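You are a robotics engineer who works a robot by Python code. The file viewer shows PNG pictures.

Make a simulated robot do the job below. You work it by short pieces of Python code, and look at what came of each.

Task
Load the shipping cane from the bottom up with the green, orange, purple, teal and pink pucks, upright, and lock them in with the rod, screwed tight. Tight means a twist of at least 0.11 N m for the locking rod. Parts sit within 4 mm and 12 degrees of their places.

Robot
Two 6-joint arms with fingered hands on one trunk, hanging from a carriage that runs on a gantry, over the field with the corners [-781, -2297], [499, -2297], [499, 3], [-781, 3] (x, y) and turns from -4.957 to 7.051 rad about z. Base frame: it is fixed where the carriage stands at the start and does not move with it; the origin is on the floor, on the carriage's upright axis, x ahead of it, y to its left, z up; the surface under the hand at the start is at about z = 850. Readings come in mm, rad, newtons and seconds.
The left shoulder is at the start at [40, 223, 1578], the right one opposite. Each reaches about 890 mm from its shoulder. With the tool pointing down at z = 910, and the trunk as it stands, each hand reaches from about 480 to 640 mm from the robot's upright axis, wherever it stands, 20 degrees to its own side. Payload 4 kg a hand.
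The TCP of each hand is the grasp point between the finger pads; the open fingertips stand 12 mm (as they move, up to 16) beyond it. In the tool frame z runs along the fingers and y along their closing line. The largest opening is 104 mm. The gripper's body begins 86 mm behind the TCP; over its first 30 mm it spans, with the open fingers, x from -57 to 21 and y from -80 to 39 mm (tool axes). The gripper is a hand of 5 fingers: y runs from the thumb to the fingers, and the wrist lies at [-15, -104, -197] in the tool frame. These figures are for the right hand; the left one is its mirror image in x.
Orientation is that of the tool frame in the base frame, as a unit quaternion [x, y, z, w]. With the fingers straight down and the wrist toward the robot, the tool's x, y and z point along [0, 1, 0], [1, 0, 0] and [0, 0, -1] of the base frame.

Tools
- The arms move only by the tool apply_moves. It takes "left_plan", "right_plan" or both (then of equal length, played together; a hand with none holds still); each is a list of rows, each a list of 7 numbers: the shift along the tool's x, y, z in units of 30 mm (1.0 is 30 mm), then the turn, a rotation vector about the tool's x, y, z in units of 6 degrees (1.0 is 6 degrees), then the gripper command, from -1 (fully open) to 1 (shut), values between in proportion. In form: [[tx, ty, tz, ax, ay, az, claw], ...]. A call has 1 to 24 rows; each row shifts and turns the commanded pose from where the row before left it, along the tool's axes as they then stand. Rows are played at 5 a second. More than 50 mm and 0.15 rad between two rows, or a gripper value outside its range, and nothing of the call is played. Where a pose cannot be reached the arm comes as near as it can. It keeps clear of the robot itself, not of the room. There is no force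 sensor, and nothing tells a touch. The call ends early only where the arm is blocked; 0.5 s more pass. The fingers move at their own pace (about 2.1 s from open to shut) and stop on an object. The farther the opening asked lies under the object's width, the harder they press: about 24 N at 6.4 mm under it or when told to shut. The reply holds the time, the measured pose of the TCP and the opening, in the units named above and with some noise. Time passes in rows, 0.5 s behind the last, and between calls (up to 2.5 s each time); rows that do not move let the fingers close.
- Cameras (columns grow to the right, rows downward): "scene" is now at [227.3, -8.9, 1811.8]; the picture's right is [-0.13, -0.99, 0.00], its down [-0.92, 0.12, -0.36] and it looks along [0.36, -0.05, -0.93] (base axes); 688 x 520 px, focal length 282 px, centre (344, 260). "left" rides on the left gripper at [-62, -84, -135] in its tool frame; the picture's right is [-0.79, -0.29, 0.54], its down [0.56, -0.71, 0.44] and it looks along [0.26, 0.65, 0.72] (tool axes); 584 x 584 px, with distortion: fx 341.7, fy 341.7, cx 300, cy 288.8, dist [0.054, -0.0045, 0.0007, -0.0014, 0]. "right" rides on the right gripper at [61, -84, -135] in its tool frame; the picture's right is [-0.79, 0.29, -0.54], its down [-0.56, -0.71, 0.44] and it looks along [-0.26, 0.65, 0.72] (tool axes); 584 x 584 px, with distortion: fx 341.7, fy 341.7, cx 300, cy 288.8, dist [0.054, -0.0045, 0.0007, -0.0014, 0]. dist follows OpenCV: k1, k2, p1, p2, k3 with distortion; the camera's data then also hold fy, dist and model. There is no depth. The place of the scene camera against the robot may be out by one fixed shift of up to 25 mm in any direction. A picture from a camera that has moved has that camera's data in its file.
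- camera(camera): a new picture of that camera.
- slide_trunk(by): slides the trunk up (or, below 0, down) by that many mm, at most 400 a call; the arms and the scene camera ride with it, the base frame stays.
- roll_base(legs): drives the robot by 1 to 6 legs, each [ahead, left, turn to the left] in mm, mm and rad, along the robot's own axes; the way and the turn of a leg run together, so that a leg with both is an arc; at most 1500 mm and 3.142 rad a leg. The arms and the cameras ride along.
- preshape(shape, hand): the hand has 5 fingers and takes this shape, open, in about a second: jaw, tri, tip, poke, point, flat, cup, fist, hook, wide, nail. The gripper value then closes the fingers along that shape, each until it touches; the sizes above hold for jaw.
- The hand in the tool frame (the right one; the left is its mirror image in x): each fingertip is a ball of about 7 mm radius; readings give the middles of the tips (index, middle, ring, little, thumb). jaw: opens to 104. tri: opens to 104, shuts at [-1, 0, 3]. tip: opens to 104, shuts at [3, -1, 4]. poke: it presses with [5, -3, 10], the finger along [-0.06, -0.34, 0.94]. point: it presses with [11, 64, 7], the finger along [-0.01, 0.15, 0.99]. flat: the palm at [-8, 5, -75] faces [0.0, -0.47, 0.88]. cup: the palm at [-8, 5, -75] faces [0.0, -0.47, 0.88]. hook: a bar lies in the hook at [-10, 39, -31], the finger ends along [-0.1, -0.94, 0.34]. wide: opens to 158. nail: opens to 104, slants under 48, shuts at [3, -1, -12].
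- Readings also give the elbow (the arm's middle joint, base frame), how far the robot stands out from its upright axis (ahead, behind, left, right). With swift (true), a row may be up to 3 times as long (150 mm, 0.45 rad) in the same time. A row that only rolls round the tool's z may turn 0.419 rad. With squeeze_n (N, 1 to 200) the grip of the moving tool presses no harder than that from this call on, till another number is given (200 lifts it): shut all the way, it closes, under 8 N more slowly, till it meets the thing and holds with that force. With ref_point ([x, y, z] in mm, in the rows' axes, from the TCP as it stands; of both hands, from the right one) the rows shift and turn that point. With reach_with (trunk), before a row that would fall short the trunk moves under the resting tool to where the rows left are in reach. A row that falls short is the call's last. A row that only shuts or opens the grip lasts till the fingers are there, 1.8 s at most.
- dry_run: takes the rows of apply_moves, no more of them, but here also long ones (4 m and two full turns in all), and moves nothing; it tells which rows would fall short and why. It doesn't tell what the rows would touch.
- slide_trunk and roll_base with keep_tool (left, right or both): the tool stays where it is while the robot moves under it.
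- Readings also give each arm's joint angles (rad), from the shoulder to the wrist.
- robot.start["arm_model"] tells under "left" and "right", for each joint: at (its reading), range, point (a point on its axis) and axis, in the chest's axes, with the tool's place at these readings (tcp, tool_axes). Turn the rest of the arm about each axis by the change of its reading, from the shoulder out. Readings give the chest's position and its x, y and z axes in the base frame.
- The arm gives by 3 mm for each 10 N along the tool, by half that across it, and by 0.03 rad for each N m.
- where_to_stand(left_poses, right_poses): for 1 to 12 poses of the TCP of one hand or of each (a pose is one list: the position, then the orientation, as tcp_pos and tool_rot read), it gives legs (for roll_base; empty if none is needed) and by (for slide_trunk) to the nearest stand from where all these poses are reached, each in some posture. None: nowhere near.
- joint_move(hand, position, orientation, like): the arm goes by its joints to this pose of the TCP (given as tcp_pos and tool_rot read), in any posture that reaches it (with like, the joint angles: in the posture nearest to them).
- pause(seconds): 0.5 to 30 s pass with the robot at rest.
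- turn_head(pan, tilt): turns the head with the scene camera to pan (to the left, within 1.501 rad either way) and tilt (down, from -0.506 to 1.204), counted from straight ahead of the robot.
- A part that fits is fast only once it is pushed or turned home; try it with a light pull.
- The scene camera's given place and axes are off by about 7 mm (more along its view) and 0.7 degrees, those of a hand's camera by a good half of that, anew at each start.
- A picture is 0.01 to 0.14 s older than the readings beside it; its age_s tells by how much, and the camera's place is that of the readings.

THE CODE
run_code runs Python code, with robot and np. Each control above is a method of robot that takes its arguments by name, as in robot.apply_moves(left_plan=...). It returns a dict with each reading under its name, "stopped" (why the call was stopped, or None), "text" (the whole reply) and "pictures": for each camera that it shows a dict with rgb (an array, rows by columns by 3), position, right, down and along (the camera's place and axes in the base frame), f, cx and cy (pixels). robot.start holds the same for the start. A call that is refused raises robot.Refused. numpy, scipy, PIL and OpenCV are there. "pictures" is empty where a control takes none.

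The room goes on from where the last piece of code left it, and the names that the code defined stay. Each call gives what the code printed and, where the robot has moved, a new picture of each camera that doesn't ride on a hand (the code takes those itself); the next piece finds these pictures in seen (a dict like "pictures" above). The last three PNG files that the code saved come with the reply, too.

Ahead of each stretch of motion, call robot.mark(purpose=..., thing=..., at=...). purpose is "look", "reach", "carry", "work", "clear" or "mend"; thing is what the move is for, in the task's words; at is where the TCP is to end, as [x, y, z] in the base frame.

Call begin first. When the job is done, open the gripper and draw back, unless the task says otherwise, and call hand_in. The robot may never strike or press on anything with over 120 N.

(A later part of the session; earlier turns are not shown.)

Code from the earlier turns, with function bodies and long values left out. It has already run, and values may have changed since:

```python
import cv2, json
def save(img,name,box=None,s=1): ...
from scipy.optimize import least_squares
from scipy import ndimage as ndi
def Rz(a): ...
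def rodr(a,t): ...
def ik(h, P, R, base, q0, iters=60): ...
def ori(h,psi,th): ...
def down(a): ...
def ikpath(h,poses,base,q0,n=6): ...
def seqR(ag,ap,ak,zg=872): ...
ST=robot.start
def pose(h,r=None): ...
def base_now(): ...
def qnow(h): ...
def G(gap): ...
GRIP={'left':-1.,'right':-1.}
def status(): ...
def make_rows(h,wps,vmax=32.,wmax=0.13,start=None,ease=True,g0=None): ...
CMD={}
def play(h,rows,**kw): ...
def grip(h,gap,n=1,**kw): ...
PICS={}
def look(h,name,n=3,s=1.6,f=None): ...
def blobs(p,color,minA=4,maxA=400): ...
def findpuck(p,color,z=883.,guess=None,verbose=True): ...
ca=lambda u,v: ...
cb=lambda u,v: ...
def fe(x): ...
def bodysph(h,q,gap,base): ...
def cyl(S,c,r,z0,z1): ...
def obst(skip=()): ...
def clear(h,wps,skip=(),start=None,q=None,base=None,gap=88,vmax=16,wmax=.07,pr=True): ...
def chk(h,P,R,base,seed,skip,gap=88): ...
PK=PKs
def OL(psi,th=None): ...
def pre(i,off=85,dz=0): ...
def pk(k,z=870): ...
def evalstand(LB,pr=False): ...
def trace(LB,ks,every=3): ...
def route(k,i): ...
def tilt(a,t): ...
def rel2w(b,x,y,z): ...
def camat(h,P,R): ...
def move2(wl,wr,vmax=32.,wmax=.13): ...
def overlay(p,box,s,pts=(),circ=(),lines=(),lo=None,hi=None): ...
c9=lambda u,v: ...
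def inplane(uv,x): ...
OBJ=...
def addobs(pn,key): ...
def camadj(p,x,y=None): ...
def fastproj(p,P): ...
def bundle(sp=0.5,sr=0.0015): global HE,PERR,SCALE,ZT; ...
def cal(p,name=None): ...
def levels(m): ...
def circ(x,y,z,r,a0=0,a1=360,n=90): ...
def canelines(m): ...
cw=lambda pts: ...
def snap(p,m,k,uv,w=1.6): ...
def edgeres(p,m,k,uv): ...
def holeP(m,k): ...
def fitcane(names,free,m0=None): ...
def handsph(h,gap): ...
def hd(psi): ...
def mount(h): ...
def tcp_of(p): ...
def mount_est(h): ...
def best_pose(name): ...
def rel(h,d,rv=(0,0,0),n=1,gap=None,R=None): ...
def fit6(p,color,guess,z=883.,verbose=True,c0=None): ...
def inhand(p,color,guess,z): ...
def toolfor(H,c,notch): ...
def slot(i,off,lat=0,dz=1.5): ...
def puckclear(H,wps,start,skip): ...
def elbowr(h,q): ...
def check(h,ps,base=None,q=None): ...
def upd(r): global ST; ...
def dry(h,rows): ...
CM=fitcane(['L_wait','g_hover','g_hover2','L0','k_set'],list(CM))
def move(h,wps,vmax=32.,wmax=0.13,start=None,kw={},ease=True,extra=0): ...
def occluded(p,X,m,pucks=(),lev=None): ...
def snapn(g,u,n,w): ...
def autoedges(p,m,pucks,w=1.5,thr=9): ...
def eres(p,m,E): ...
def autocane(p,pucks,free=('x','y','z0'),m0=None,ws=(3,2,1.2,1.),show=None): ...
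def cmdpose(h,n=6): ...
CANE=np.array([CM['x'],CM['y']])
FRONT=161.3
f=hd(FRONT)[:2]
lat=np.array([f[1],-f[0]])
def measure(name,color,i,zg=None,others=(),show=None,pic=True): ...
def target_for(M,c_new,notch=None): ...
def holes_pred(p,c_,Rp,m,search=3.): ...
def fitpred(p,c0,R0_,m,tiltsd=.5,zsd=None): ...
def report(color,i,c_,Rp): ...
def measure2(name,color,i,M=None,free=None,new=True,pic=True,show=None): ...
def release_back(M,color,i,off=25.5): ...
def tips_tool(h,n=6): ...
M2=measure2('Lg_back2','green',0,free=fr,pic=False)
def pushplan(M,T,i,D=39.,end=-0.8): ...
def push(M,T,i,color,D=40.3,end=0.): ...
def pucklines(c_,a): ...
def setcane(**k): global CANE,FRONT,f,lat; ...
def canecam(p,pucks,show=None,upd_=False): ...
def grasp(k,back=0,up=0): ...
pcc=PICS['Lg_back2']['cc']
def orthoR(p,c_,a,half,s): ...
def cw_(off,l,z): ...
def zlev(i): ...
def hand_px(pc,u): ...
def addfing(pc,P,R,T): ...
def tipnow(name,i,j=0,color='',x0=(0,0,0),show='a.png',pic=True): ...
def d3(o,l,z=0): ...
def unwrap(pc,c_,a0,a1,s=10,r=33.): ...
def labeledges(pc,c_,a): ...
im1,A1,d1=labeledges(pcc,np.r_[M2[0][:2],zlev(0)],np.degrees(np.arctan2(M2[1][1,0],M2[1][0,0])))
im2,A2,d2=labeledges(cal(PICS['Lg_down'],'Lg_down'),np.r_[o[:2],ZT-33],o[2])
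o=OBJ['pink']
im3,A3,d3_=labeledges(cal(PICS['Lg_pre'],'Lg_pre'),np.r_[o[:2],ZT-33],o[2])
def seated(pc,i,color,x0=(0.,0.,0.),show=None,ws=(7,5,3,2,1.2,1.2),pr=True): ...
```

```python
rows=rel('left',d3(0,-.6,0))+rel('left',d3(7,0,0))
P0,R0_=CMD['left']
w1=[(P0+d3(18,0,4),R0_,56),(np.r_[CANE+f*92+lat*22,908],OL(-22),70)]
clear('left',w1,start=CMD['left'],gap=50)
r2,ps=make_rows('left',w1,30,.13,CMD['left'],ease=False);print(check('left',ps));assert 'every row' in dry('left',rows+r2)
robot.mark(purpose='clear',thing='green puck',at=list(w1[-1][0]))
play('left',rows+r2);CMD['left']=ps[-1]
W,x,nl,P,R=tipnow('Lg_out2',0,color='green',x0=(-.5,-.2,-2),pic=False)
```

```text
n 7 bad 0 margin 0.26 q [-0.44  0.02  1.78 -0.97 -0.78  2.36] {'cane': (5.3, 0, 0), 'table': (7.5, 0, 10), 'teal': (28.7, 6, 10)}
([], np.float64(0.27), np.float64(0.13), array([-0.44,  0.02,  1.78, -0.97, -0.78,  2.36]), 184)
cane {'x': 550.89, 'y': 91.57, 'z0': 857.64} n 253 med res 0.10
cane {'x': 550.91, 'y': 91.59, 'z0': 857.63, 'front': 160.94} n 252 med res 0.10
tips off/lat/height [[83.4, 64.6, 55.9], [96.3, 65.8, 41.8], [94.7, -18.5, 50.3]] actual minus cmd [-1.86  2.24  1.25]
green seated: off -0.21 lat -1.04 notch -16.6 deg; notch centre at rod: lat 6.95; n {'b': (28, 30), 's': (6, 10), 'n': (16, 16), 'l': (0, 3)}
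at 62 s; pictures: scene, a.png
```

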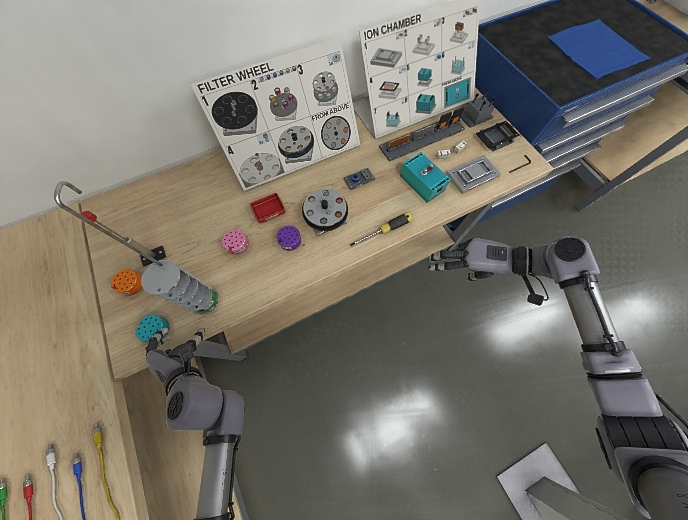

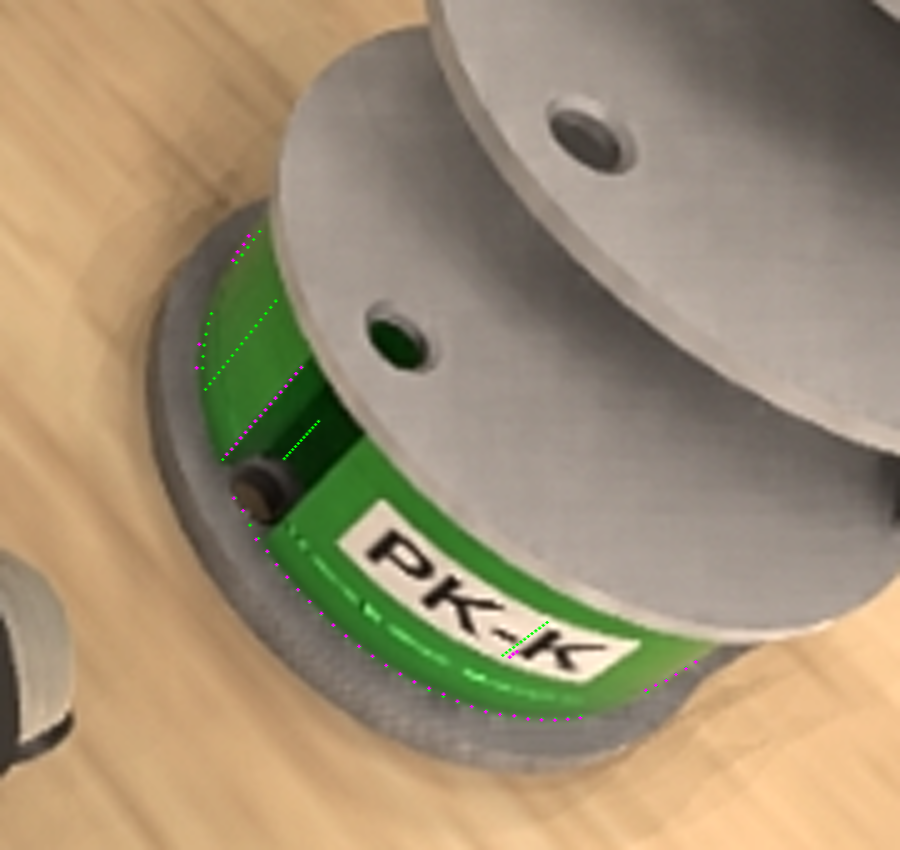

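```python
import inspect
def coarse(pc,x,z):
    im,A_,Hh=unwrap(pc,cw_(x[0],x[1],z),FRONT-10,FRONT+100,s=5);a=im.astype(float);sat=(a.max(2)-a.min(2))/(a.max(2)+1);rr=(Hh>13.3)&(Hh<25)
    lab=np.percentile(sat[rr],15,axis=0);A_=A_-FRONT;best=[]
    for t in np.arange(-14,14,.3):
        mm=lambda a0,a1:lab[(A_>a0+t)&(A_<a1+t)].mean()
        best.append((mm(69.2,75)-mm(63,69.2)+.5*(mm(11,17.6)-mm(17.6,23)),t))
    return max(best)[1]
def seated(pc,i,color,x0=(0.,0.,0.),show=None,ws=(3,2,1.2,1.2),pr=True):
    g=cv2.GaussianBlur(pc['rgb'].astype(np.float32),(0,0),0.6);x=np.array(x0,float);z=zlev(i);o=pc['position']
    def pts(x,spec):
        c_=cw_(x[0],x[1],z);out=[]
        for ty,a,h in spec:
            if ty=='b': out.append(c_+hd(a)*32.6+[0,0,0.4])
            elif ty=='s': out.append(c_+hd(a)*33+[0,0,h])
            elif ty=='l': out.append(c_+hd(FRONT+x[2]+a)*33+[0,0,h])
            else: out.append(c_+hd(FRONT+x[2])*32.7+hd(FRONT+x[2]+90)*4.55*a+[0,0,h])
        return np.array(out)
    for it,w in enumerate((7,4)+tuple(ws)):
        if it==2: x[2]=coarse(pc,x,z)
        c_=cw_(x[0],x[1],z);v=o-c_;av=np.degrees(np.arctan2(v[1],v[0]));da=np.degrees(np.arccos(33/np.hypot(v[0],v[1])))
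        spec=[('b',a,0) for a in np.arange(av-65,av+65,3.) if abs((a-FRONT-x[2]+180)%360-180)>(14 if it>1 else 20)]+[('s',av+s*da,h) for s in (-1,1) for h in np.arange(3,30,2.) if abs((av+s*da-FRONT+180)%360-180)<100]
        if it>1: spec+=[('n',s,h) for s in (-1,1) for h in np.arange(2,30,1.5)]+[('l',a,h) for a in (17.6,69.2) for h in np.arange(14.5,24.1,.8)]
        X=pts(x,spec);X2=pts(x,[(t,a+1,h) if t=='b' else (t,a,h+.5) for t,a,h in spec])
        occ=np.zeros(len(X),bool)
        for k,zz in levels(CM).items():
            t=(zz-o[2])/(X[:,2]-o[2]);Q=o+(X-o)*t[:,None];occ|=(t>0)&(t<1)&(np.hypot(*(Q[:,:2]-CANE).T)<CM['R']+1.5)
        uv=fastproj(pc,X);T=fastproj(pc,X2)-uv;T/=np.linalg.norm(T,axis=1)[:,None];N=np.c_[-T[:,1],T[:,0]];E=[]
        a_=pc['rgb'].astype(np.float32);gs=cv2.GaussianBlur(255*a_/(a_.sum(2,keepdims=True)+10),(0,0),.8)
        for j in np.where(~occ)[0]:
            if uv[j].min()<10 or uv[j].max()>573 or hand_px(pc,uv[j]): continue
            e,d=snapn(gs if it<2 else g,uv[j],N[j],w if spec[j][0]!='l' else min(w,2.))
            if d>8: E.append((j,e))
        J=[j for j,e in E];Ee=np.array([e for j,e in E]);sp=[spec[j] for j in J];xx=x.copy()
        s=least_squares(lambda y:np.r_[((fastproj(pc,pts(y,sp))-Ee)*N[J]).sum(1),(y-xx)*[.05,.05,.05]],x,loss='cauchy',f_scale=.3*w);x=s.x
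    nl=x[1]-28*np.sin(np.radians(x[2]))
    if pr: print('%s seated: off %.2f lat %.2f notch %.1f deg; notch centre at rod: lat %.2f; n'%(color,*x,nl),{t:(sum(1 for q,r in zip(sp,s.fun) if q[0]==t and abs(r)<.6),sum(1 for q in sp if q[0]==t)) for t in 'bsnl'})
    if show:
        u=fastproj(pc,cw_(15+x[0],0,z+16))[0].astype(int);box=(max(u[0]-80,0),max(u[1]-80,0),min(u[0]+100,584),min(u[1]+90,584))
        im=overlay(pc,box,5,lines=[pts(x,[spec[j] for j in np.where(~occ)[0]])],lo=0,hi=200)
        for e in Ee: cv2.circle(im,tuple(((e-box[:2]+.5)*5*16-8).astype(int).tolist()),20,(255,0,255),-1,cv2.LINE_AA,4)
        save(im,show)
    return x,nl
for n in ['Lg_fix2','Lg_fix3','Lg_out2']: seated(PICS[n]['cc'],0,'green',(-.6,-.2,0))
setcane(x=549.9,y=92.6,front=160.9)
robot.mark(purpose='reach',thing='orange puck',at=list(grasp('orange')[0]))
w2=[((500,205,940),OL(-35),82),((600,268,938),OL(-62),88),(*grasp('orange',15,30),88)]
q,e,*_=clear('left',w2,start=CMD['left'],gap=70)
move('left',w2,start=CMD['left'])
p=look('left','Lo_hover',3);r=findpuck(cal(p),'orange',z=ZT,guess=110);print(OBJ['orange'],tcp_of(p)[0])
```

```text
green seated: off -0.51 lat 0.17 notch -6.7 deg; notch centre at rod: lat 3.44; n {'b': (31, 35), 's': (0, 0), 'n': (2, 3), 'l': (26, 26)}
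green seated: off -0.63 lat -0.63 notch -2.8 deg; notch centre at rod: lat 0.72; n {'b': (34, 34), 's': (0, 0), 'n': (3, 3), 'l': (19, 19)}
green seated: off -0.12 lat -1.02 notch 0.8 deg; notch centre at rod: lat -1.43; n {'b': (27, 33), 's': (7, 11), 'n': (19, 19), 'l': (26, 26)}
n 19 bad 0 margin 0.45 q [ 0.16  0.73  1.05  1.5  -0.52  0.13] {'table': (34.8, 18, 10), 'orange': (14.1, 17, 10), 'teal': (24.2, 1, 10)}
left 10 rows; at [679.7 275.2 899.9] err [-1.34 -2.01 -0.8 ] rot err deg [-0.09  0.    0.14] gap 88.8 margin 0.49 elbow 268
orange n 13 fixed z [686.6  261.84 883.8  109.78] rms 0.19 free z [687.13 261.59 882.97 109.8 ] rms 0.06
[np.float64(687.002456913213), np.float64(260.76057729303005), np.float64(109.93395847542686)] [680.21 277.49 898.61]
at 65 s; pictures: scene, l.png
```

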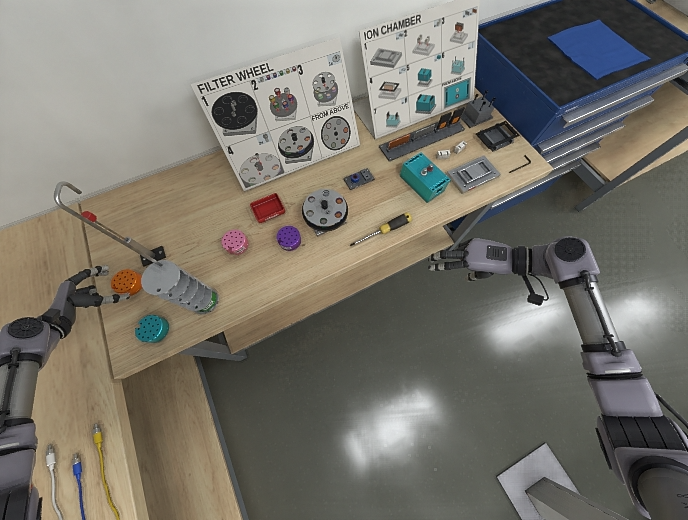

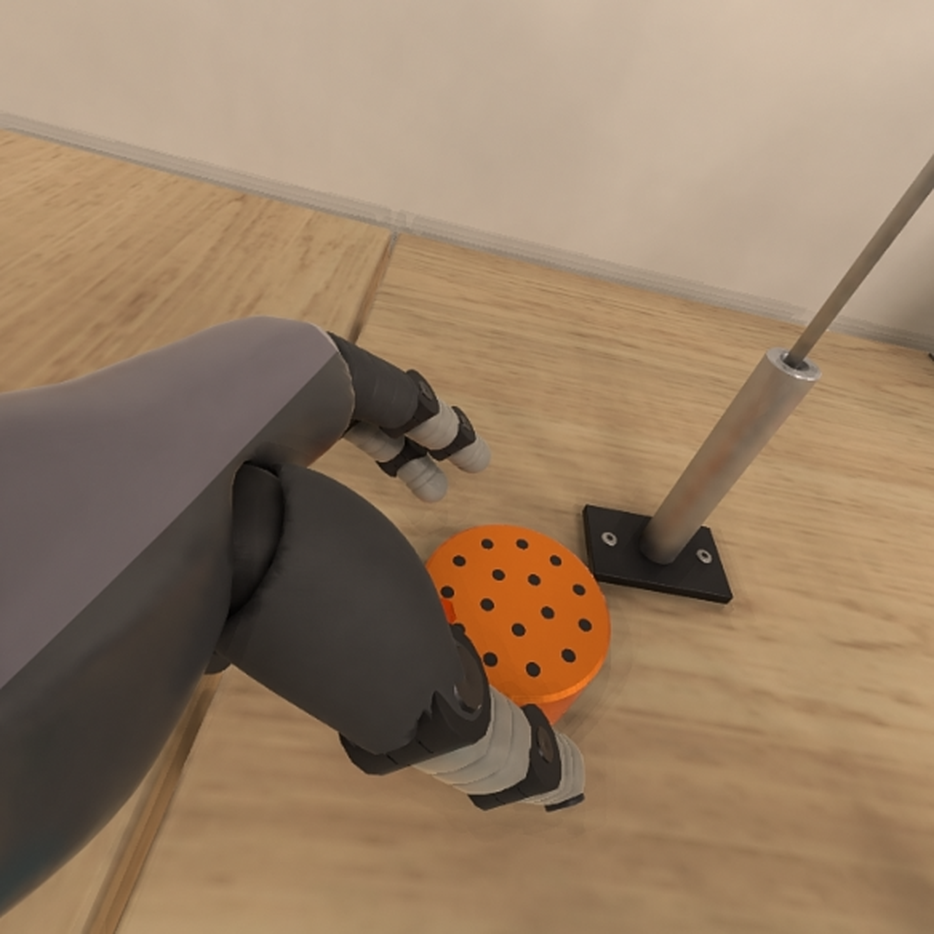

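```python
def pickup(color,name):
    p=PICS[name];c_,Rp=fit6(cal(p),color,PK[color][3],ZT);P,R=tcp_of(p);a=np.degrees(np.arctan2(Rp[1,0],Rp[0,0]))
    want=c_+[0,0,-13.0]-hd(a-180)*2.5
    lagnow=P+(np.r_[PK[color][:2],ZT]-c_)*[.5,.5,1]-CMD['left'][0];print('lag now',lagnow)
    tgt=CMD['left'][0]+(want-P)+lagnow*[.5,.5,.3]
    move('left',[(tgt,OL(a-180),80)],start=CMD['left'],vmax=16)
    grip('left',44)
    p=look('left',name.replace('hover','grip'),3,s=None);H=inhand(p,color,a,ZT)
    assert 52<ST['left_finger_gap']<62
    return H
H=pickup('orange','Lo_hover')
CMD['left']=(cmdpose('left')[0],CMD['left'][1]);print(CMD['left'][0])
def plan_in(H,i,mids): return [toolfor(H,c_,a) for c_,a in mids]+[toolfor(H,slot(i,78,0,1.5),FRONT)]
w=plan_in(H,1,[((680,268,915),111),((600,262,948),120),((505,205,950),145),((468,150,938),157)])
clear('left',w,skip=['orange'],start=CMD['left'],gap=56);puckclear(H,w,CMD['left'],['orange'])
rows,ps=make_rows('left',w,28,.13,CMD['left']);print(len(rows),check('left',ps),dry('left',rows)[:200])
```

```text
orange n 13 top [686.89 261.69 883.34] tilt xy [0.22 0.07] notch 109.84 rms 0.04
lag now [-0.77 -0.19 -1.63]
left 4 rows; at [686.4 263.5 870.1] err [-0.09 -0.17 -1.84] rot err deg [0.12 0.04 0.22] gap 81.9 margin 0.85 elbow 457
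left gap 58.6 [[-8.4, 35.9, 4.2], [9.4, 37.1, 3.9], [26.1, -7.3, -59.6], [41.7, -9.9, -65.0], [1.4, -39.0, 3.8]]
orange n 13 top [686.4  262.41 883.25] tilt xy [ 0.15 -0.03] notch 109.24 rms 0.04
  in tool [-11.32  -0.95  -7.48] tcp [686.49 264.9  869.88]
[685.94 264.67 872.15]
n 22 bad 0 margin 0.31 q [-0.39 -0.09  1.77 -1.04 -0.84  2.34] {'table': (15.1, 0, 10), 'teal': (33.2, 16, 10)}
puck clearance {'cane': 6.5, 'table': 9.0, 'teal': 26.4}
13 ([], np.float64(0.31), np.float64(0.46), array([-0.39, -0.09,  1.77, -1.04, -0.84,  2.34]), 202) every row is in reach
left fingertips at the last pose, as now bent (base frame): [[494.0, 150.0, 921.0], [482.0, 155.0, 907.0], [414.0, 131.0, 940.0], [399.0, 133.0, 931.0], [464.0, 82.0, 915.0]]
at 67 s; pictures: scene
```

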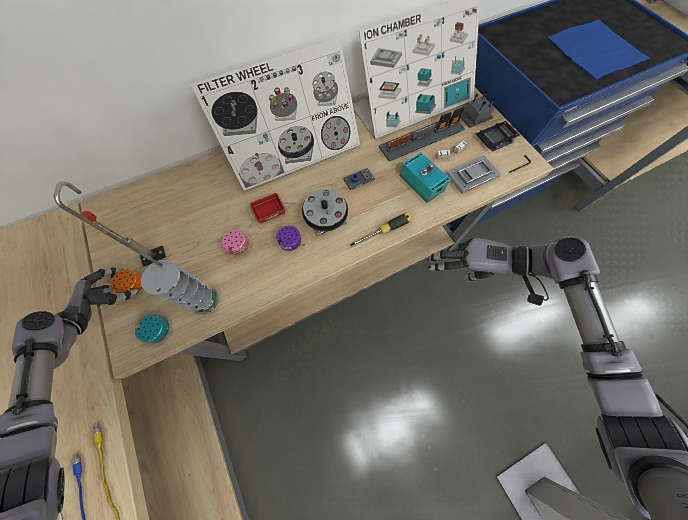

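```python
def carry(color,i,H,w,name,vmax=26):
    robot.mark(purpose='carry',thing=color+' puck',at=list(toolfor(H,slot(i,26),FRONT)[0]))
    rows,ps=make_rows('left',w,vmax,.13,CMD['left']);rows=[[0,0,0,0,0,0,GRIP['left']]]+rows;c=check('left',ps);assert not c[0],c
    t=dry('left',rows);assert 'every row' in t,t
    assert play('left',rows);CMD['left']=ps[-1];PK[color]=None;print(len(rows),'rows, gap',ST['left_finger_gap'])
    return measure3(name,color,i)
def measure3(name,color,i,pic=True):
    p=look('left',name,3,s=1.6 if pic else None);P,R=tcp_of(p)
    pc,P,R=canecam(p,[P+R@H[0]]+[slot(j,0,0,0) for j in range(i)]);PICS[name]['cc']=pc
    c_,Rp=fit6(pc,color,FRONT,(P+R@H[0])[2]);report(color,i,c_,Rp);print('  tcp',P,'minus cmd',P-CMD['left'][0],'in tool',R.T@(c_-P))
    return c_,Rp,P,R
M=carry('orange',1,H,w,'Lo_pre')
```

```text
15 rows, gap 56.0
cane {'x': 549.14, 'y': 94.13, 'z0': 855.74} n 255 med res 0.10
cane {'x': 549.13, 'y': 94.13, 'z0': 855.74, 'front': 160.95} n 253 med res 0.10
orange n 13 top [473.71 117.52 928.84] tilt xy [-0.57 -0.6 ] notch 160.56 rms 0.05
orange: off 80.2 lat -1.4 dz -0.07 | far edge up 0.43, left edge up -0.20 mm | notch -0.3
  tcp [472.49 119.31 916.22] minus cmd [-1.83 -0.4  -0.81] in tool [-10.32  -1.41  -7.44]
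at 71 s; pictures: scene, l.png
```

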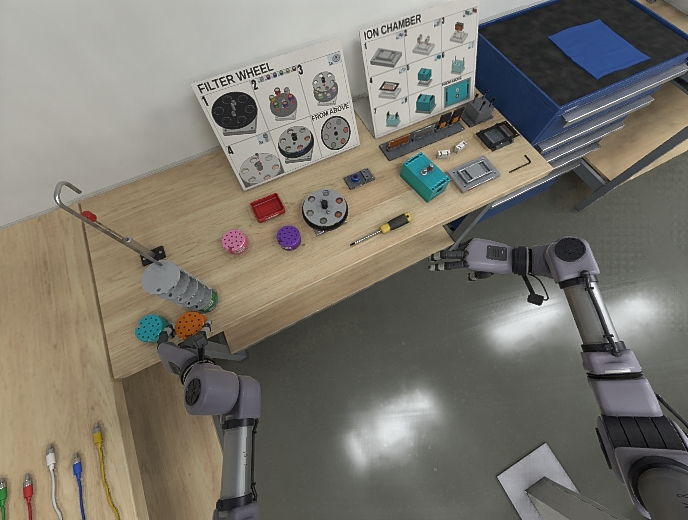

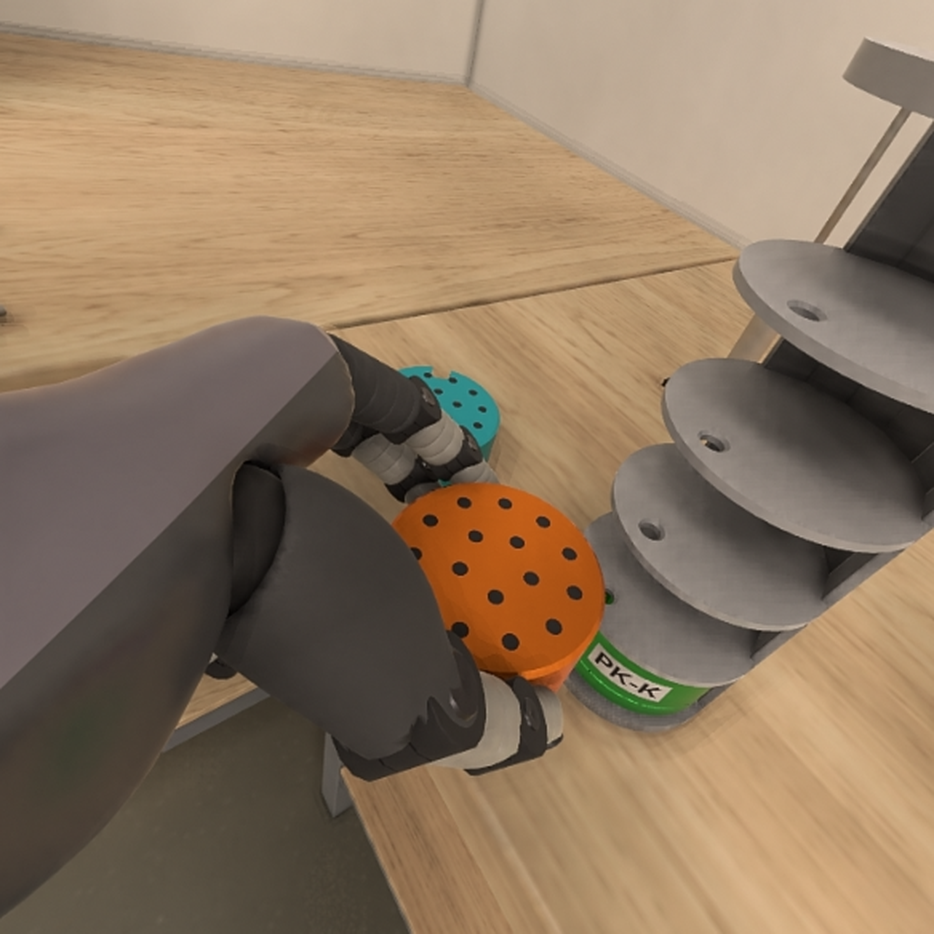

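```python
def insert(color,i,M,name,stop):
    move('left',[target_for(M,slot(i,73,0,1.6)),target_for(M,slot(i,68,0,1.6))],start=CMD['left'],vmax=6,ease=False)
    M=measure3(name+'_mouth',color,i,pic=False)
    c_,Rp=M[:2];dz=c_[2]-slot(i,0,0,0)[2];far=dz+33*(Rp[:2,2]@f);o=(c_[:2]-CANE)@f
    assert 0.1<far<2.9 and o<70,(far,o)
    move('left',[target_for(M,slot(i,58,0,1.35)),target_for(M,slot(i,stop,0,1.2))],start=CMD['left'],vmax=9)
    return measure2(name+'_in',color,i,M)
M1=insert('orange',1,M,'Lo',27.5)
```

```text
left 3 rows; at [484.1 115.  918. ] err [-2.02 -2.16 -0.73] rot err deg [-0.12  0.1   0.08] gap 56.0 margin 0.31 elbow 198
cane {'x': 551.21, 'y': 93.2, 'z0': 857.61} n 253 med res 0.10
cane {'x': 551.22, 'y': 93.2, 'z0': 857.61, 'front': 160.97} n 252 med res 0.10
orange n 13 top [486.1  113.32 930.62] tilt xy [-0.01 -0.58] notch 160.90 rms 0.08
orange: off 67.1 lat -1.3 dz 1.71 | far edge up 0.32, left edge up 0.11 mm | notch -0.0
  tcp [484.94 115.22 918.04] minus cmd [-1.18 -1.94 -0.69] in tool [-10.24  -1.44  -7.5 ]
left 6 rows; at [524.7 103.6 918.1] err [ 0.89 -1.83 -0.14] rot err deg [ 0.24 -0.06 -0.05] gap 56.1 margin 0.31 elbow 196
cane {'x': 550.95, 'y': 93.86, 'z0': 856.82} n 208 med res 0.10
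cane {'x': 550.95, 'y': 93.87, 'z0': 856.82, 'front': 160.9} n 208 med res 0.11
only 1 holes
orange: off 26.6 lat 1.6 dz 1.93 | far edge up -0.07, left edge up 0.17 mm | notch 0.1
  tcp [523.98 104.74 918.28] minus cmd [ 0.16 -0.7   0.04] in tool [-10.24  -1.44  -7.5 ]
at 73 s; pictures: scene, l.png
```

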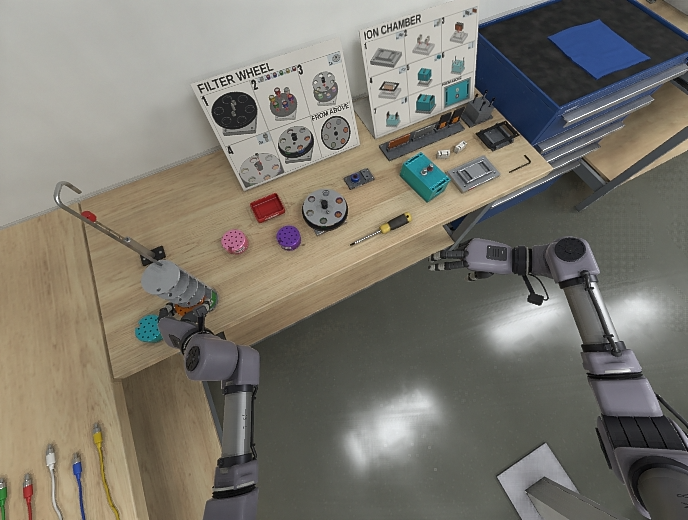

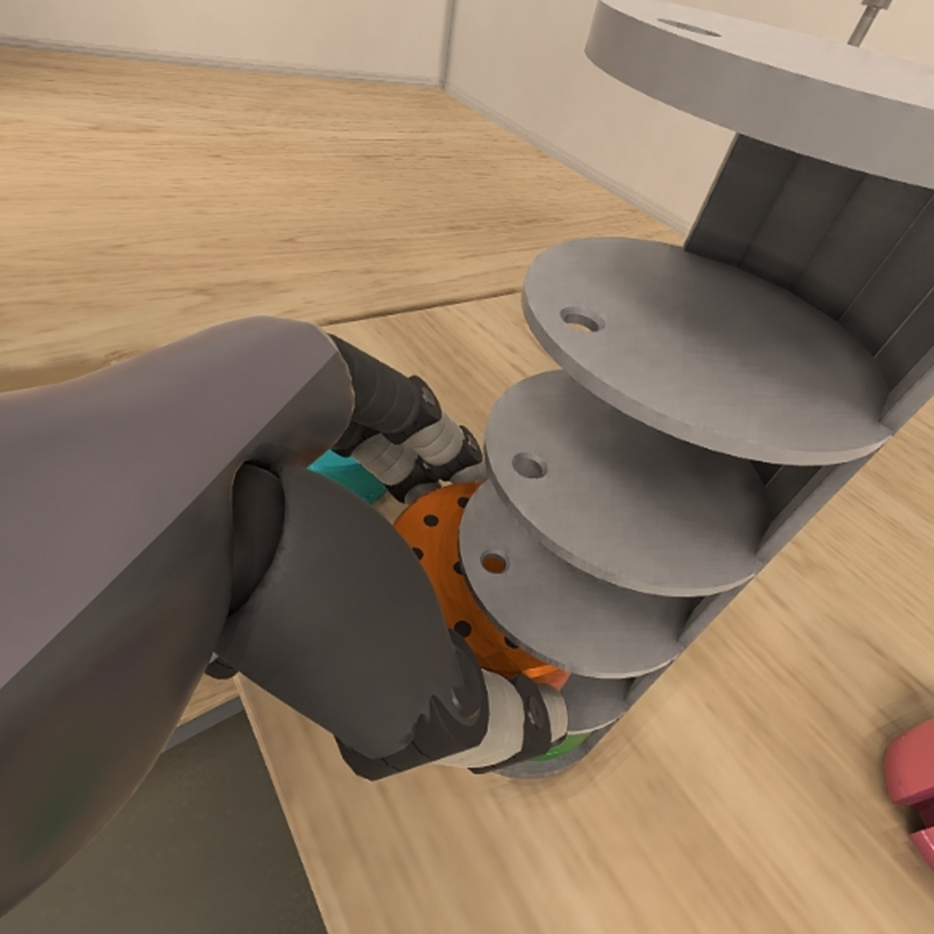

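```python
def release_back(M,color,i,off,gap=30):
    P,R=target_for(M,slot(i,off,0,0.3));rows,ps=make_rows('left',[(P,R)],4,.13,CMD['left'],False)
    assert play('left',rows+[[0,0,0,0,0,0,G(76)]]);R2=OL(FRONT-180)
    robot.mark(purpose='reach',thing=color+' puck',at=list(P+d3(42,4,-3)))
    rows,ps=make_rows('left',[(P+d3(20,0,-1),R2,72),(P+d3(34,1.5,-2.5),R2,46),(P+d3(43,3.5,-3),R2,gap)],vmax=13,start=(P,R))
    rows+=[[0,0,0,0,0,0,G(gap)]]*3;assert 'every row' in dry('left',rows)
    assert play('left',rows);CMD['left']=ps[-1];print(len(rows),ST['left_finger_gap'],ST['left_fingertips'])
    return slot(i,off,0,0),Rz(np.radians(FRONT))
fr=release_back(M1,'orange',1,26.3)
def freepuck(name,color,i,off,show='a.png',pic=False):
    p=look('left',name,3,s=1.6 if pic else None);pc,P,R=canecam(p,[slot(i,off,0,0)]+[slot(k,0,0,0) for k in range(i)]);T=np.array(ST['left_fingertips']);addfing(pc,P,R,T);W=T@R.T+P;PICS[name]['cc']=pc
    print('tips off/lat/height',[np.round([(w[:2]-CANE)@f,(w[:2]-CANE)@lat,w[2]-zlev(i)],1).tolist() for w in W[[0,1,4]]],'actual minus cmd',P-CMD['left'][0])
    x,nl=seated(pc,i,color,(off,0,0),show=show);c_=cw_(x[0],x[1],zlev(i)+33)
    print('  tip distances',np.linalg.norm(W[[0,4],:2]-c_[:2],axis=1))
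    if off>18:
        c2,R2,idx=fitpred(pc,c_,Rz(np.radians(FRONT+x[2])),CM,.05,.15);report(color,i,c2,R2)
    return x,T,P,R
F_=freepuck('Lo_back','orange',1,26.3)
```

```text
8 40.2 [[-7.9, 29.0, 3.4], [10.6, 21.4, 3.6], [25.5, -7.3, -55.1], [41.7, -9.3, -62.4], [-0.3, -27.7, 2.6]]
cane {'x': 550.5, 'y': 93.04, 'z0': 857.11} n 245 med res 0.10
cane {'x': 550.5, 'y': 93.03, 'z0': 857.11, 'front': 160.83} n 246 med res 0.10
tips off/lat/height [[62.8, 33.0, 20.3], [75.3, 25.3, 6.7], [68.6, -23.7, 15.6]] actual minus cmd [ 0.3  -1.68 -0.7 ]
orange seated: off 23.86 lat 2.55 notch -7.9 deg; notch centre at rod: lat 6.42; n {'b': (14, 22), 's': (14, 14), 'n': (22, 36), 'l': (26, 26)}
  tip distances [49.41 51.87]
  holes [0, 1, 9, 10] rms 0.11
orange: off 23.3 lat 2.6 dz -0.04 | far edge up 0.00, left edge up -0.00 mm | notch -7.9
at 77 s; pictures: scene, a.png
```

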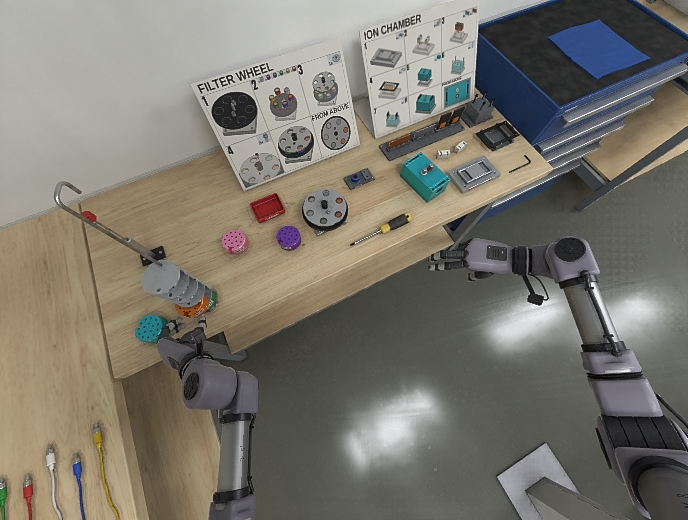

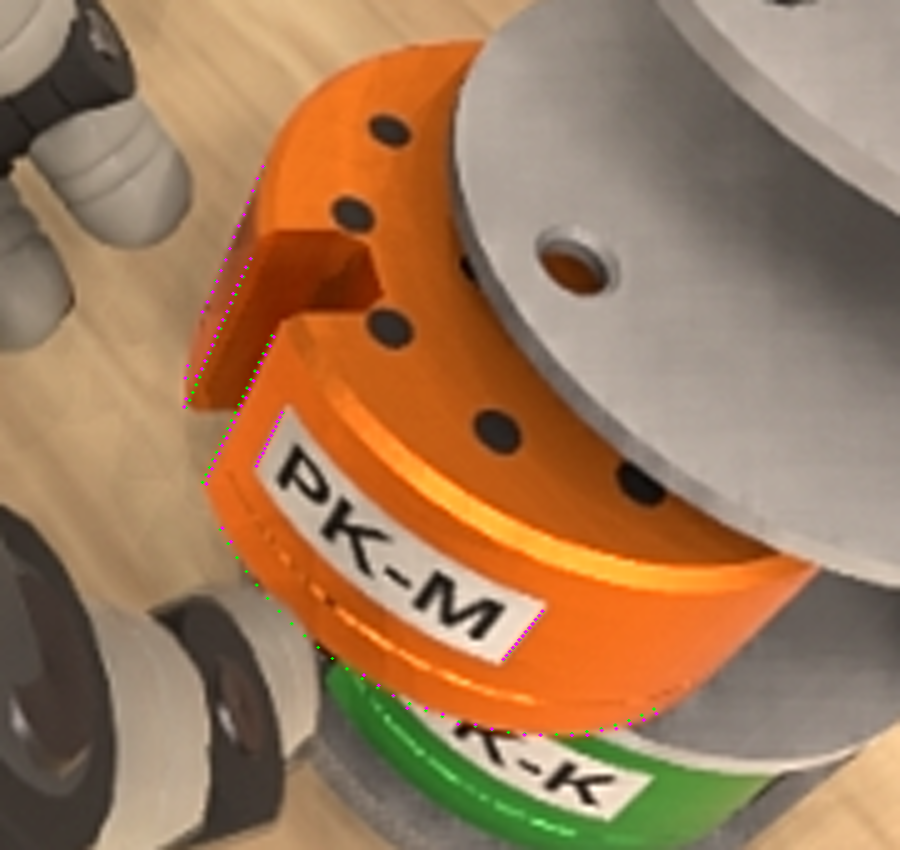

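```python
P0,R0_=CMD['left'];print(tips_tool('left',3))
Rn=Rz(np.radians(-4))@R0_
rows,ps=make_rows('left',[(P0+d3(-4,5,0),Rn)],3,.03,CMD['left'],False);rows+=[[0,0,0,0,0,0,G(30)]]
play('left',rows);CMD['left']=ps[-1];print(len(rows),ST['left_finger_gap'],ST['left_fingertips'])
F_=freepuck('Lo_back2','orange',1,23.5)
```

```text
[[ -8.16  23.98   4.31]
 [  9.59  21.21   4.33]
 [ 25.32  -7.78 -55.06]
 [ 41.27 -10.81 -61.9 ]
 [ -0.59 -26.69   3.52]]
4 31.0 [[-6.7, 22.4, 4.1], [10.6, 21.4, 3.6], [25.5, -7.3, -55.1], [42.1, -9.0, -62.3], [0.5, -22.9, 2.7]]
cane {'x': 549.81, 'y': 92.96, 'z0': 855.7} n 239 med res 0.10
cane {'x': 549.8, 'y': 92.96, 'z0': 855.7, 'front': 160.9} n 239 med res 0.10
tips off/lat/height [[57.9, 31.6, 19.6], [70.2, 31.4, 7.3], [67.0, -13.2, 15.5]] actual minus cmd [ 0.23 -0.82 -0.1 ]
orange seated: off 23.80 lat 2.62 notch -7.8 deg; notch centre at rod: lat 6.40; n {'b': (15, 21), 's': (14, 14), 'n': (32, 33), 'l': (26, 26)}
  tip distances [44.77 45.99]
  holes [0, 1, 9, 10] rms 0.09
orange: off 23.2 lat 2.6 dz -0.04 | far edge up 0.00, left edge up -0.01 mm | notch -8.1
at 78 s; pictures: scene, a.png
```

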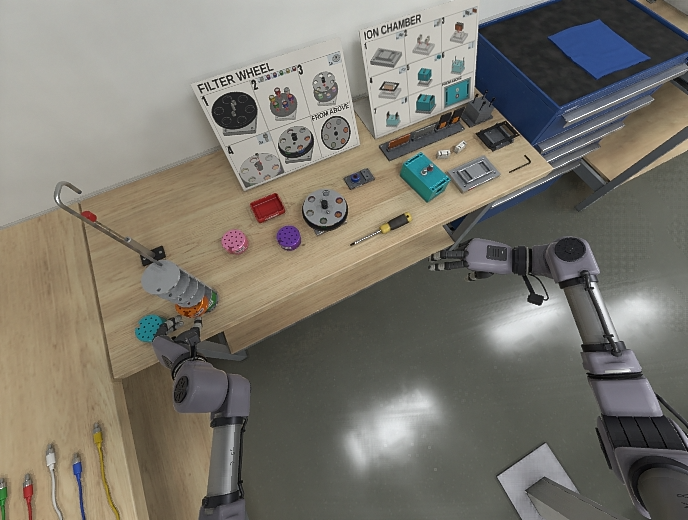

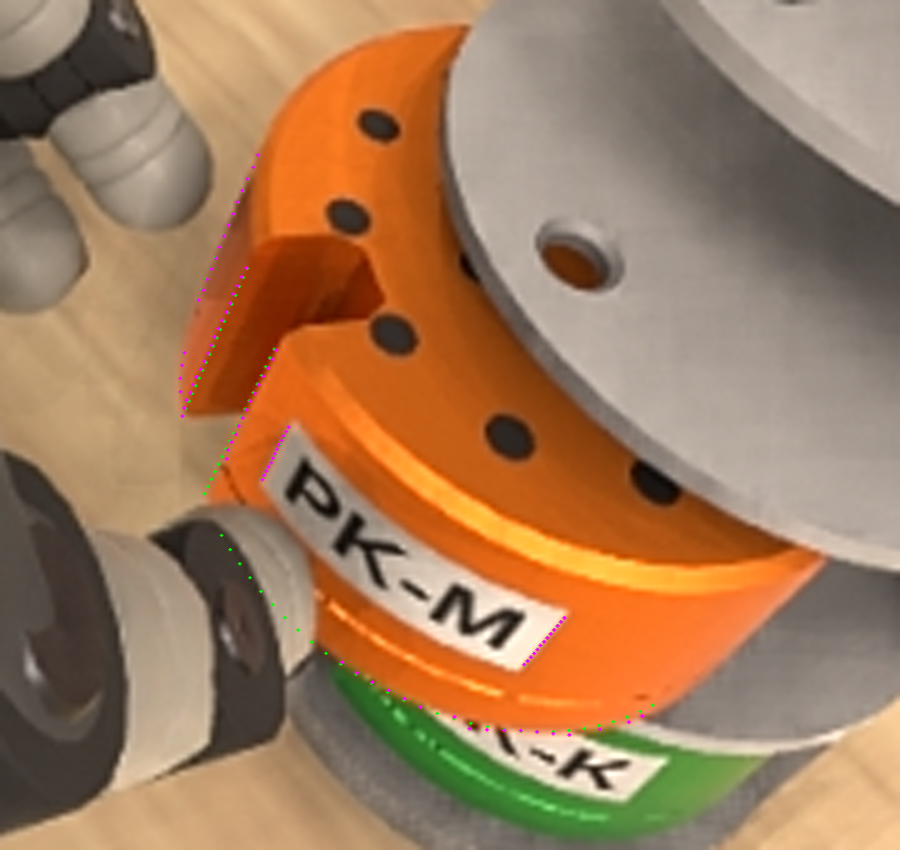

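```python
DD=np.array([40.3,41.2])
def vpush(F_,i,color,goal,DD=DD,vmax=6):
    x,T,P,R=F_;c_=cw_(x[0],x[1],P[2]);W=T[[0,4]]@R.T
    s=least_squares(lambda d:np.linalg.norm((P+d3(*d)+W-c_)[:,:2],axis=1)-DD,[0,0.]).x;Pc=P+d3(*s);print('to contact',s)
    D=Rz(np.radians(goal[2]-x[2]));Pg=cw_(goal[0],goal[1],P[2])+D@(Pc-c_)
    off=CMD['left'][0]-P
    robot.mark(purpose='work',thing=color+' puck',at=list(Pg))
    return Pc,Pg,D,off
def dopush(F_,i,color,goal,touch=True,lag=None,vmax=6,DD=DD):
    Pc,Pg,D,off=vpush(F_,i,color,goal,DD);R=CMD['left'][1]
    lag=(np.array([-1.1,0,-.3])*.6-off*.4) if lag is None else lag
    w=([(Pc-lag,R)] if touch else [])+[(Pg-lag,D@R)]
    move('left',w,start=CMD['left'],vmax=vmax,wmax=.04,ease=False)
F_=((F_[0]+[23.2,2.6,-8.1])/2,*F_[1:])
dopush(F_,1,'orange',(7,0.2,-0.8))
F_=freepuck('Lo_p1','orange',1,7)
```

```text
to contact [-5.74 -0.69]
left 5 rows; at [507.5 108.8 914.2] err [-0.79 -0.78  0.48] rot err deg [-0.09  0.25  0.12] gap 31.0 margin 0.31 elbow 193
cane {'x': 551.4, 'y': 93.11, 'z0': 856.3} n 232 med res 0.11
cane {'x': 551.41, 'y': 93.11, 'z0': 856.3, 'front': 161.06} n 232 med res 0.11
tips off/lat/height [[39.9, 24.0, 19.8], [52.1, 22.2, 7.6], [43.3, -21.6, 15.7]] actual minus cmd [-1.68 -0.76  0.02]
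orange seated: off 7.06 lat -1.20 notch -3.6 deg; notch centre at rod: lat 0.54; n {'b': (12, 18), 's': (7, 7), 'n': (22, 31), 'l': (22, 22)}
  tip distances [41.41 41.58]
at 80 s; pictures: scene, a.png
```

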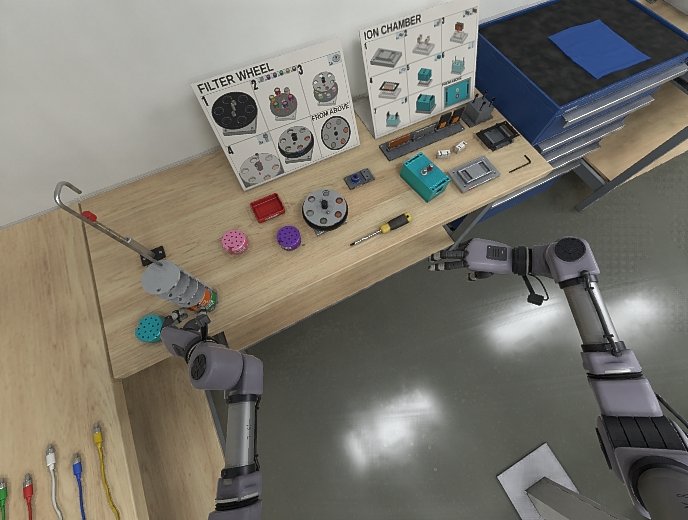

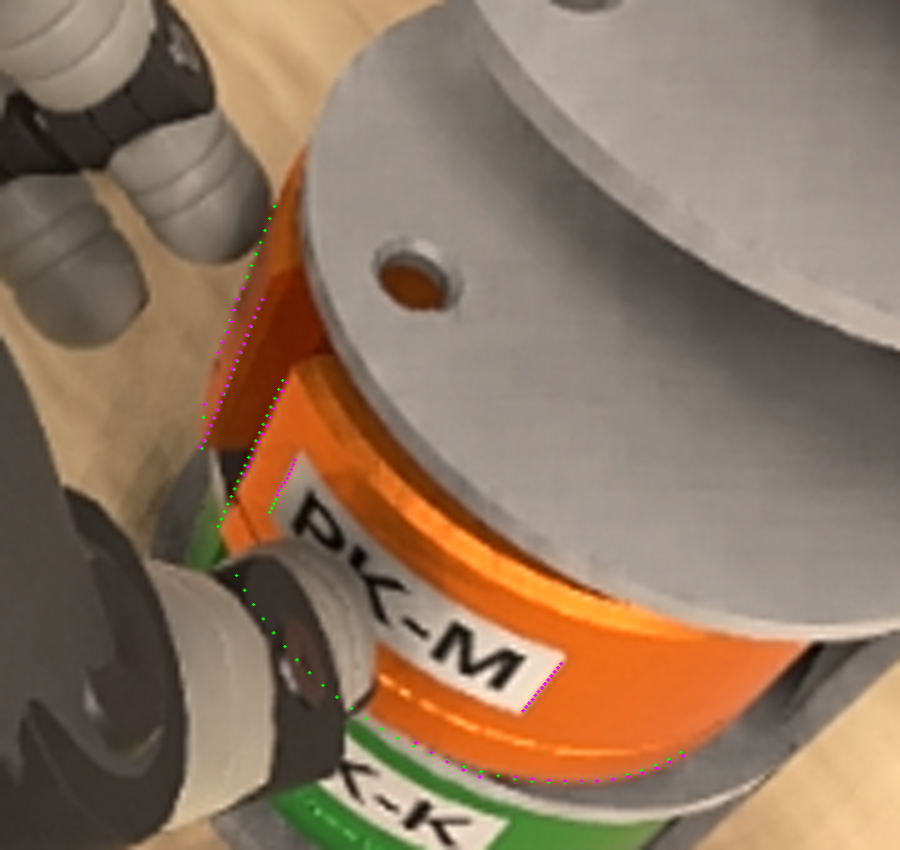

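```python
def dists(F_,i):
    x,T,P,R=F_;return np.linalg.norm((P+T[[0,4]]@R.T)[:,:2]-cw_(x[0],x[1],0)[:2],axis=1)
dopush(F_,1,'orange',(0.2,-0.4,-0.8),touch=False,DD=dists(F_,1)-.2,vmax=4)
F_=freepuck('Lo_p2','orange',1,0.)
```

```text
to contact [-0.24 -0.02]
left 2 rows; at [513.4 104.2 913.3] err [-0.83 -1.59 -0.61] rot err deg [-0.04  0.38  0.14] gap 31.1 margin 0.29 elbow 185
cane {'x': 550.51, 'y': 92.84, 'z0': 857.55} n 237 med res 0.11
cane {'x': 550.5, 'y': 92.83, 'z0': 857.56, 'front': 160.85} n 235 med res 0.13
tips off/lat/height [[32.6, 23.5, 21.6], [45.6, 20.4, 7.6], [34.7, -23.0, 15.6]] actual minus cmd [-1.04 -0.88 -0.19]
orange seated: off 0.25 lat -0.32 notch -2.0 deg; notch centre at rod: lat 0.68; n {'b': (13, 17), 's': (4, 4), 'n': (21, 22), 'l': (23, 23)}
  tip distances [40.19 41.25]
at 81 s; pictures: scene, a.png
```

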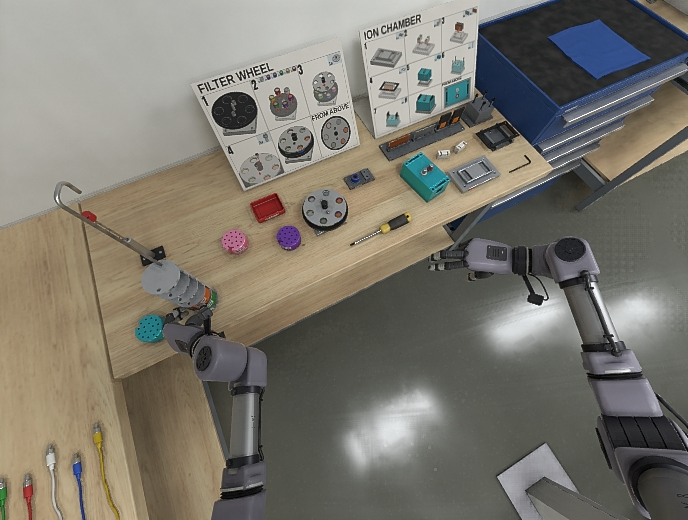

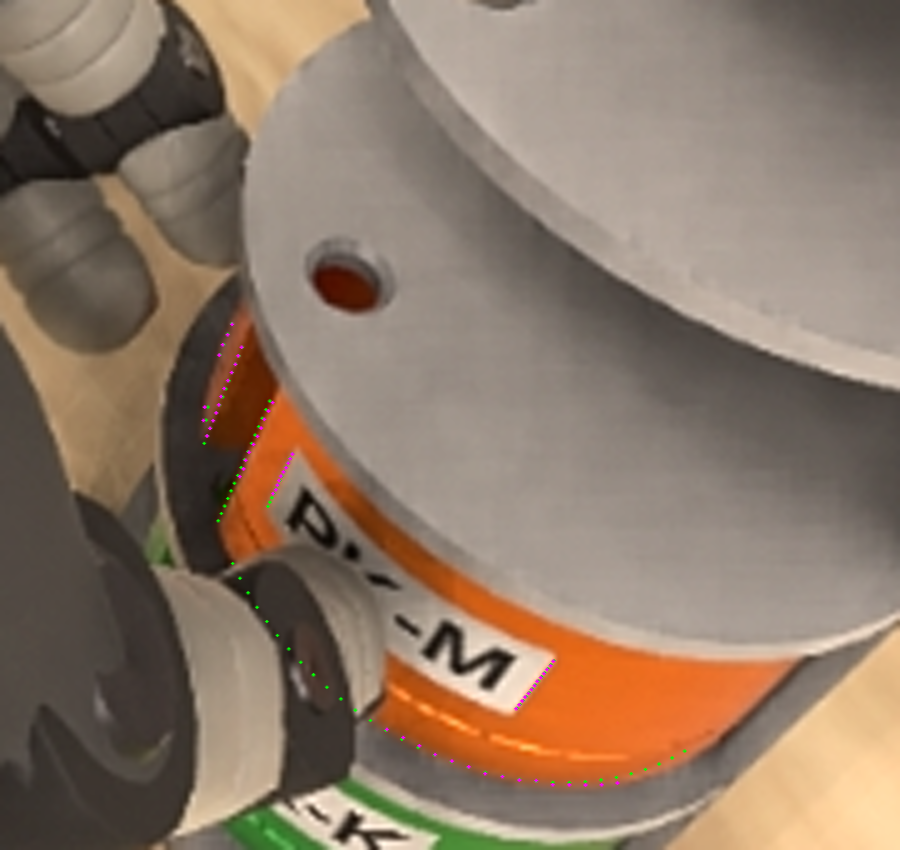

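```python
P0,R0_=CMD['left']
w=[(P0+d3(28,0,2),R0_,34),((455,60,925),OL(-52),60),((480,-40,925),OL(-78),84),((560,-135,925),OL(-82),88),(*grasp('purple',15,30),88)]
clear('left',w,start=CMD['left'],gap=31)
rows,ps=make_rows('left',w+[grasp('purple')],32,.13,CMD['left']);print(len(rows),check('left',ps));print(dry('left',rows)[:400])
q=qnow('left')
for P,R in ps:
    q,o,m=ik('left',P,R,base_now(),q);print(P,q,round(elbowr('left',q)))
```

```text
n 31 bad 0 margin 0.21 q [ 0.22 -0.19  1.32  0.13 -0.58  0.69] {'cane': (1.9, 0, 20), 'tray': (21.6, 30, 10), 'table': (34.8, 30, 10), 'purple': (15.3, 29, 10)}
18 ([], np.float64(0.2), np.float64(0.28), array([ 0.27, -0.2 ,  1.15,  0.13, -0.45,  0.68]), 174)
left hand would fall short: row 18 (row 18: the arm would meet the robot's body; short by 17.0 mm and 0.0 rad; the last pose is in reach with the trunk moved by 50.0 mm; with reach_with the robot looks for a place from which the rows are in reach)
left fingertips at the last pose, as now bent (base frame): [[636.0, -187.0, 874.0], [632.0, -175.0, 861.0], [594.0, -127.0, 889.0], [590.0, -111.0, 882
[497.16 112.39 915.05] [-0.29 -0.11  1.69 -1.09 -0.92  2.39] 186
[481.05 113.99 917.15] [-0.36 -0.1   1.75 -1.05 -0.85  2.34] 195
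[471.42 108.46 919.39] [-0.42 -0.08  1.81 -0.99 -0.75  2.25] 209
[463.96  98.92 921.59] [-0.46 -0.06  1.85 -0.9  -0.66  2.12] 219
[458.71  86.42 923.44] [-0.48 -0.05  1.88 -0.77 -0.58  1.96] 226
[455.72  72.   924.67] [-0.49 -0.04  1.92 -0.6  -0.53  1.74] 229
[455.13  56.37 925.  ] [-0.48 -0.03  1.95 -0.38 -0.51  1.47] 230
[458.83  32.33 925.  ] [-0.44 -0.04  1.98 -0.15 -0.54  1.2 ] 224
[466.35   1.53 925.  ] [-0.38 -0.05  1.98  0.04 -0.6   0.95] 213
[476.01 -29.35 925.  ] [-0.31 -0.06  1.96  0.19 -0.68  0.76] 205
[487.73 -55.66 925.  ] [-0.24 -0.09  1.91  0.24 -0.72  0.67] 192
[505.73 -81.19 925.  ] [-0.16 -0.13  1.85  0.22 -0.74  0.64] 177
[ 527.81 -105.45  925.  ] [-0.07 -0.16  1.76  0.2  -0.74  0.63] 174
[ 551.04 -127.24  925.  ] [ 0.02 -0.18  1.66  0.19 -0.74  0.62] 179
[ 576.16 -145.48  922.02] [ 0.1  -0.18  1.54  0.17 -0.7   0.64] 191
[ 603.02 -160.88  907.98] [ 0.19 -0.18  1.38  0.14 -0.61  0.67] 210
[ 609.85 -175.13  886.62] [ 0.24 -0.19  1.24  0.13 -0.52  0.68] 217
[ 610.51 -181.73  870.7 ] [ 0.27 -0.2   1.15  0.13 -0.45  0.68] 222
at 81 s; pictures: scene
```

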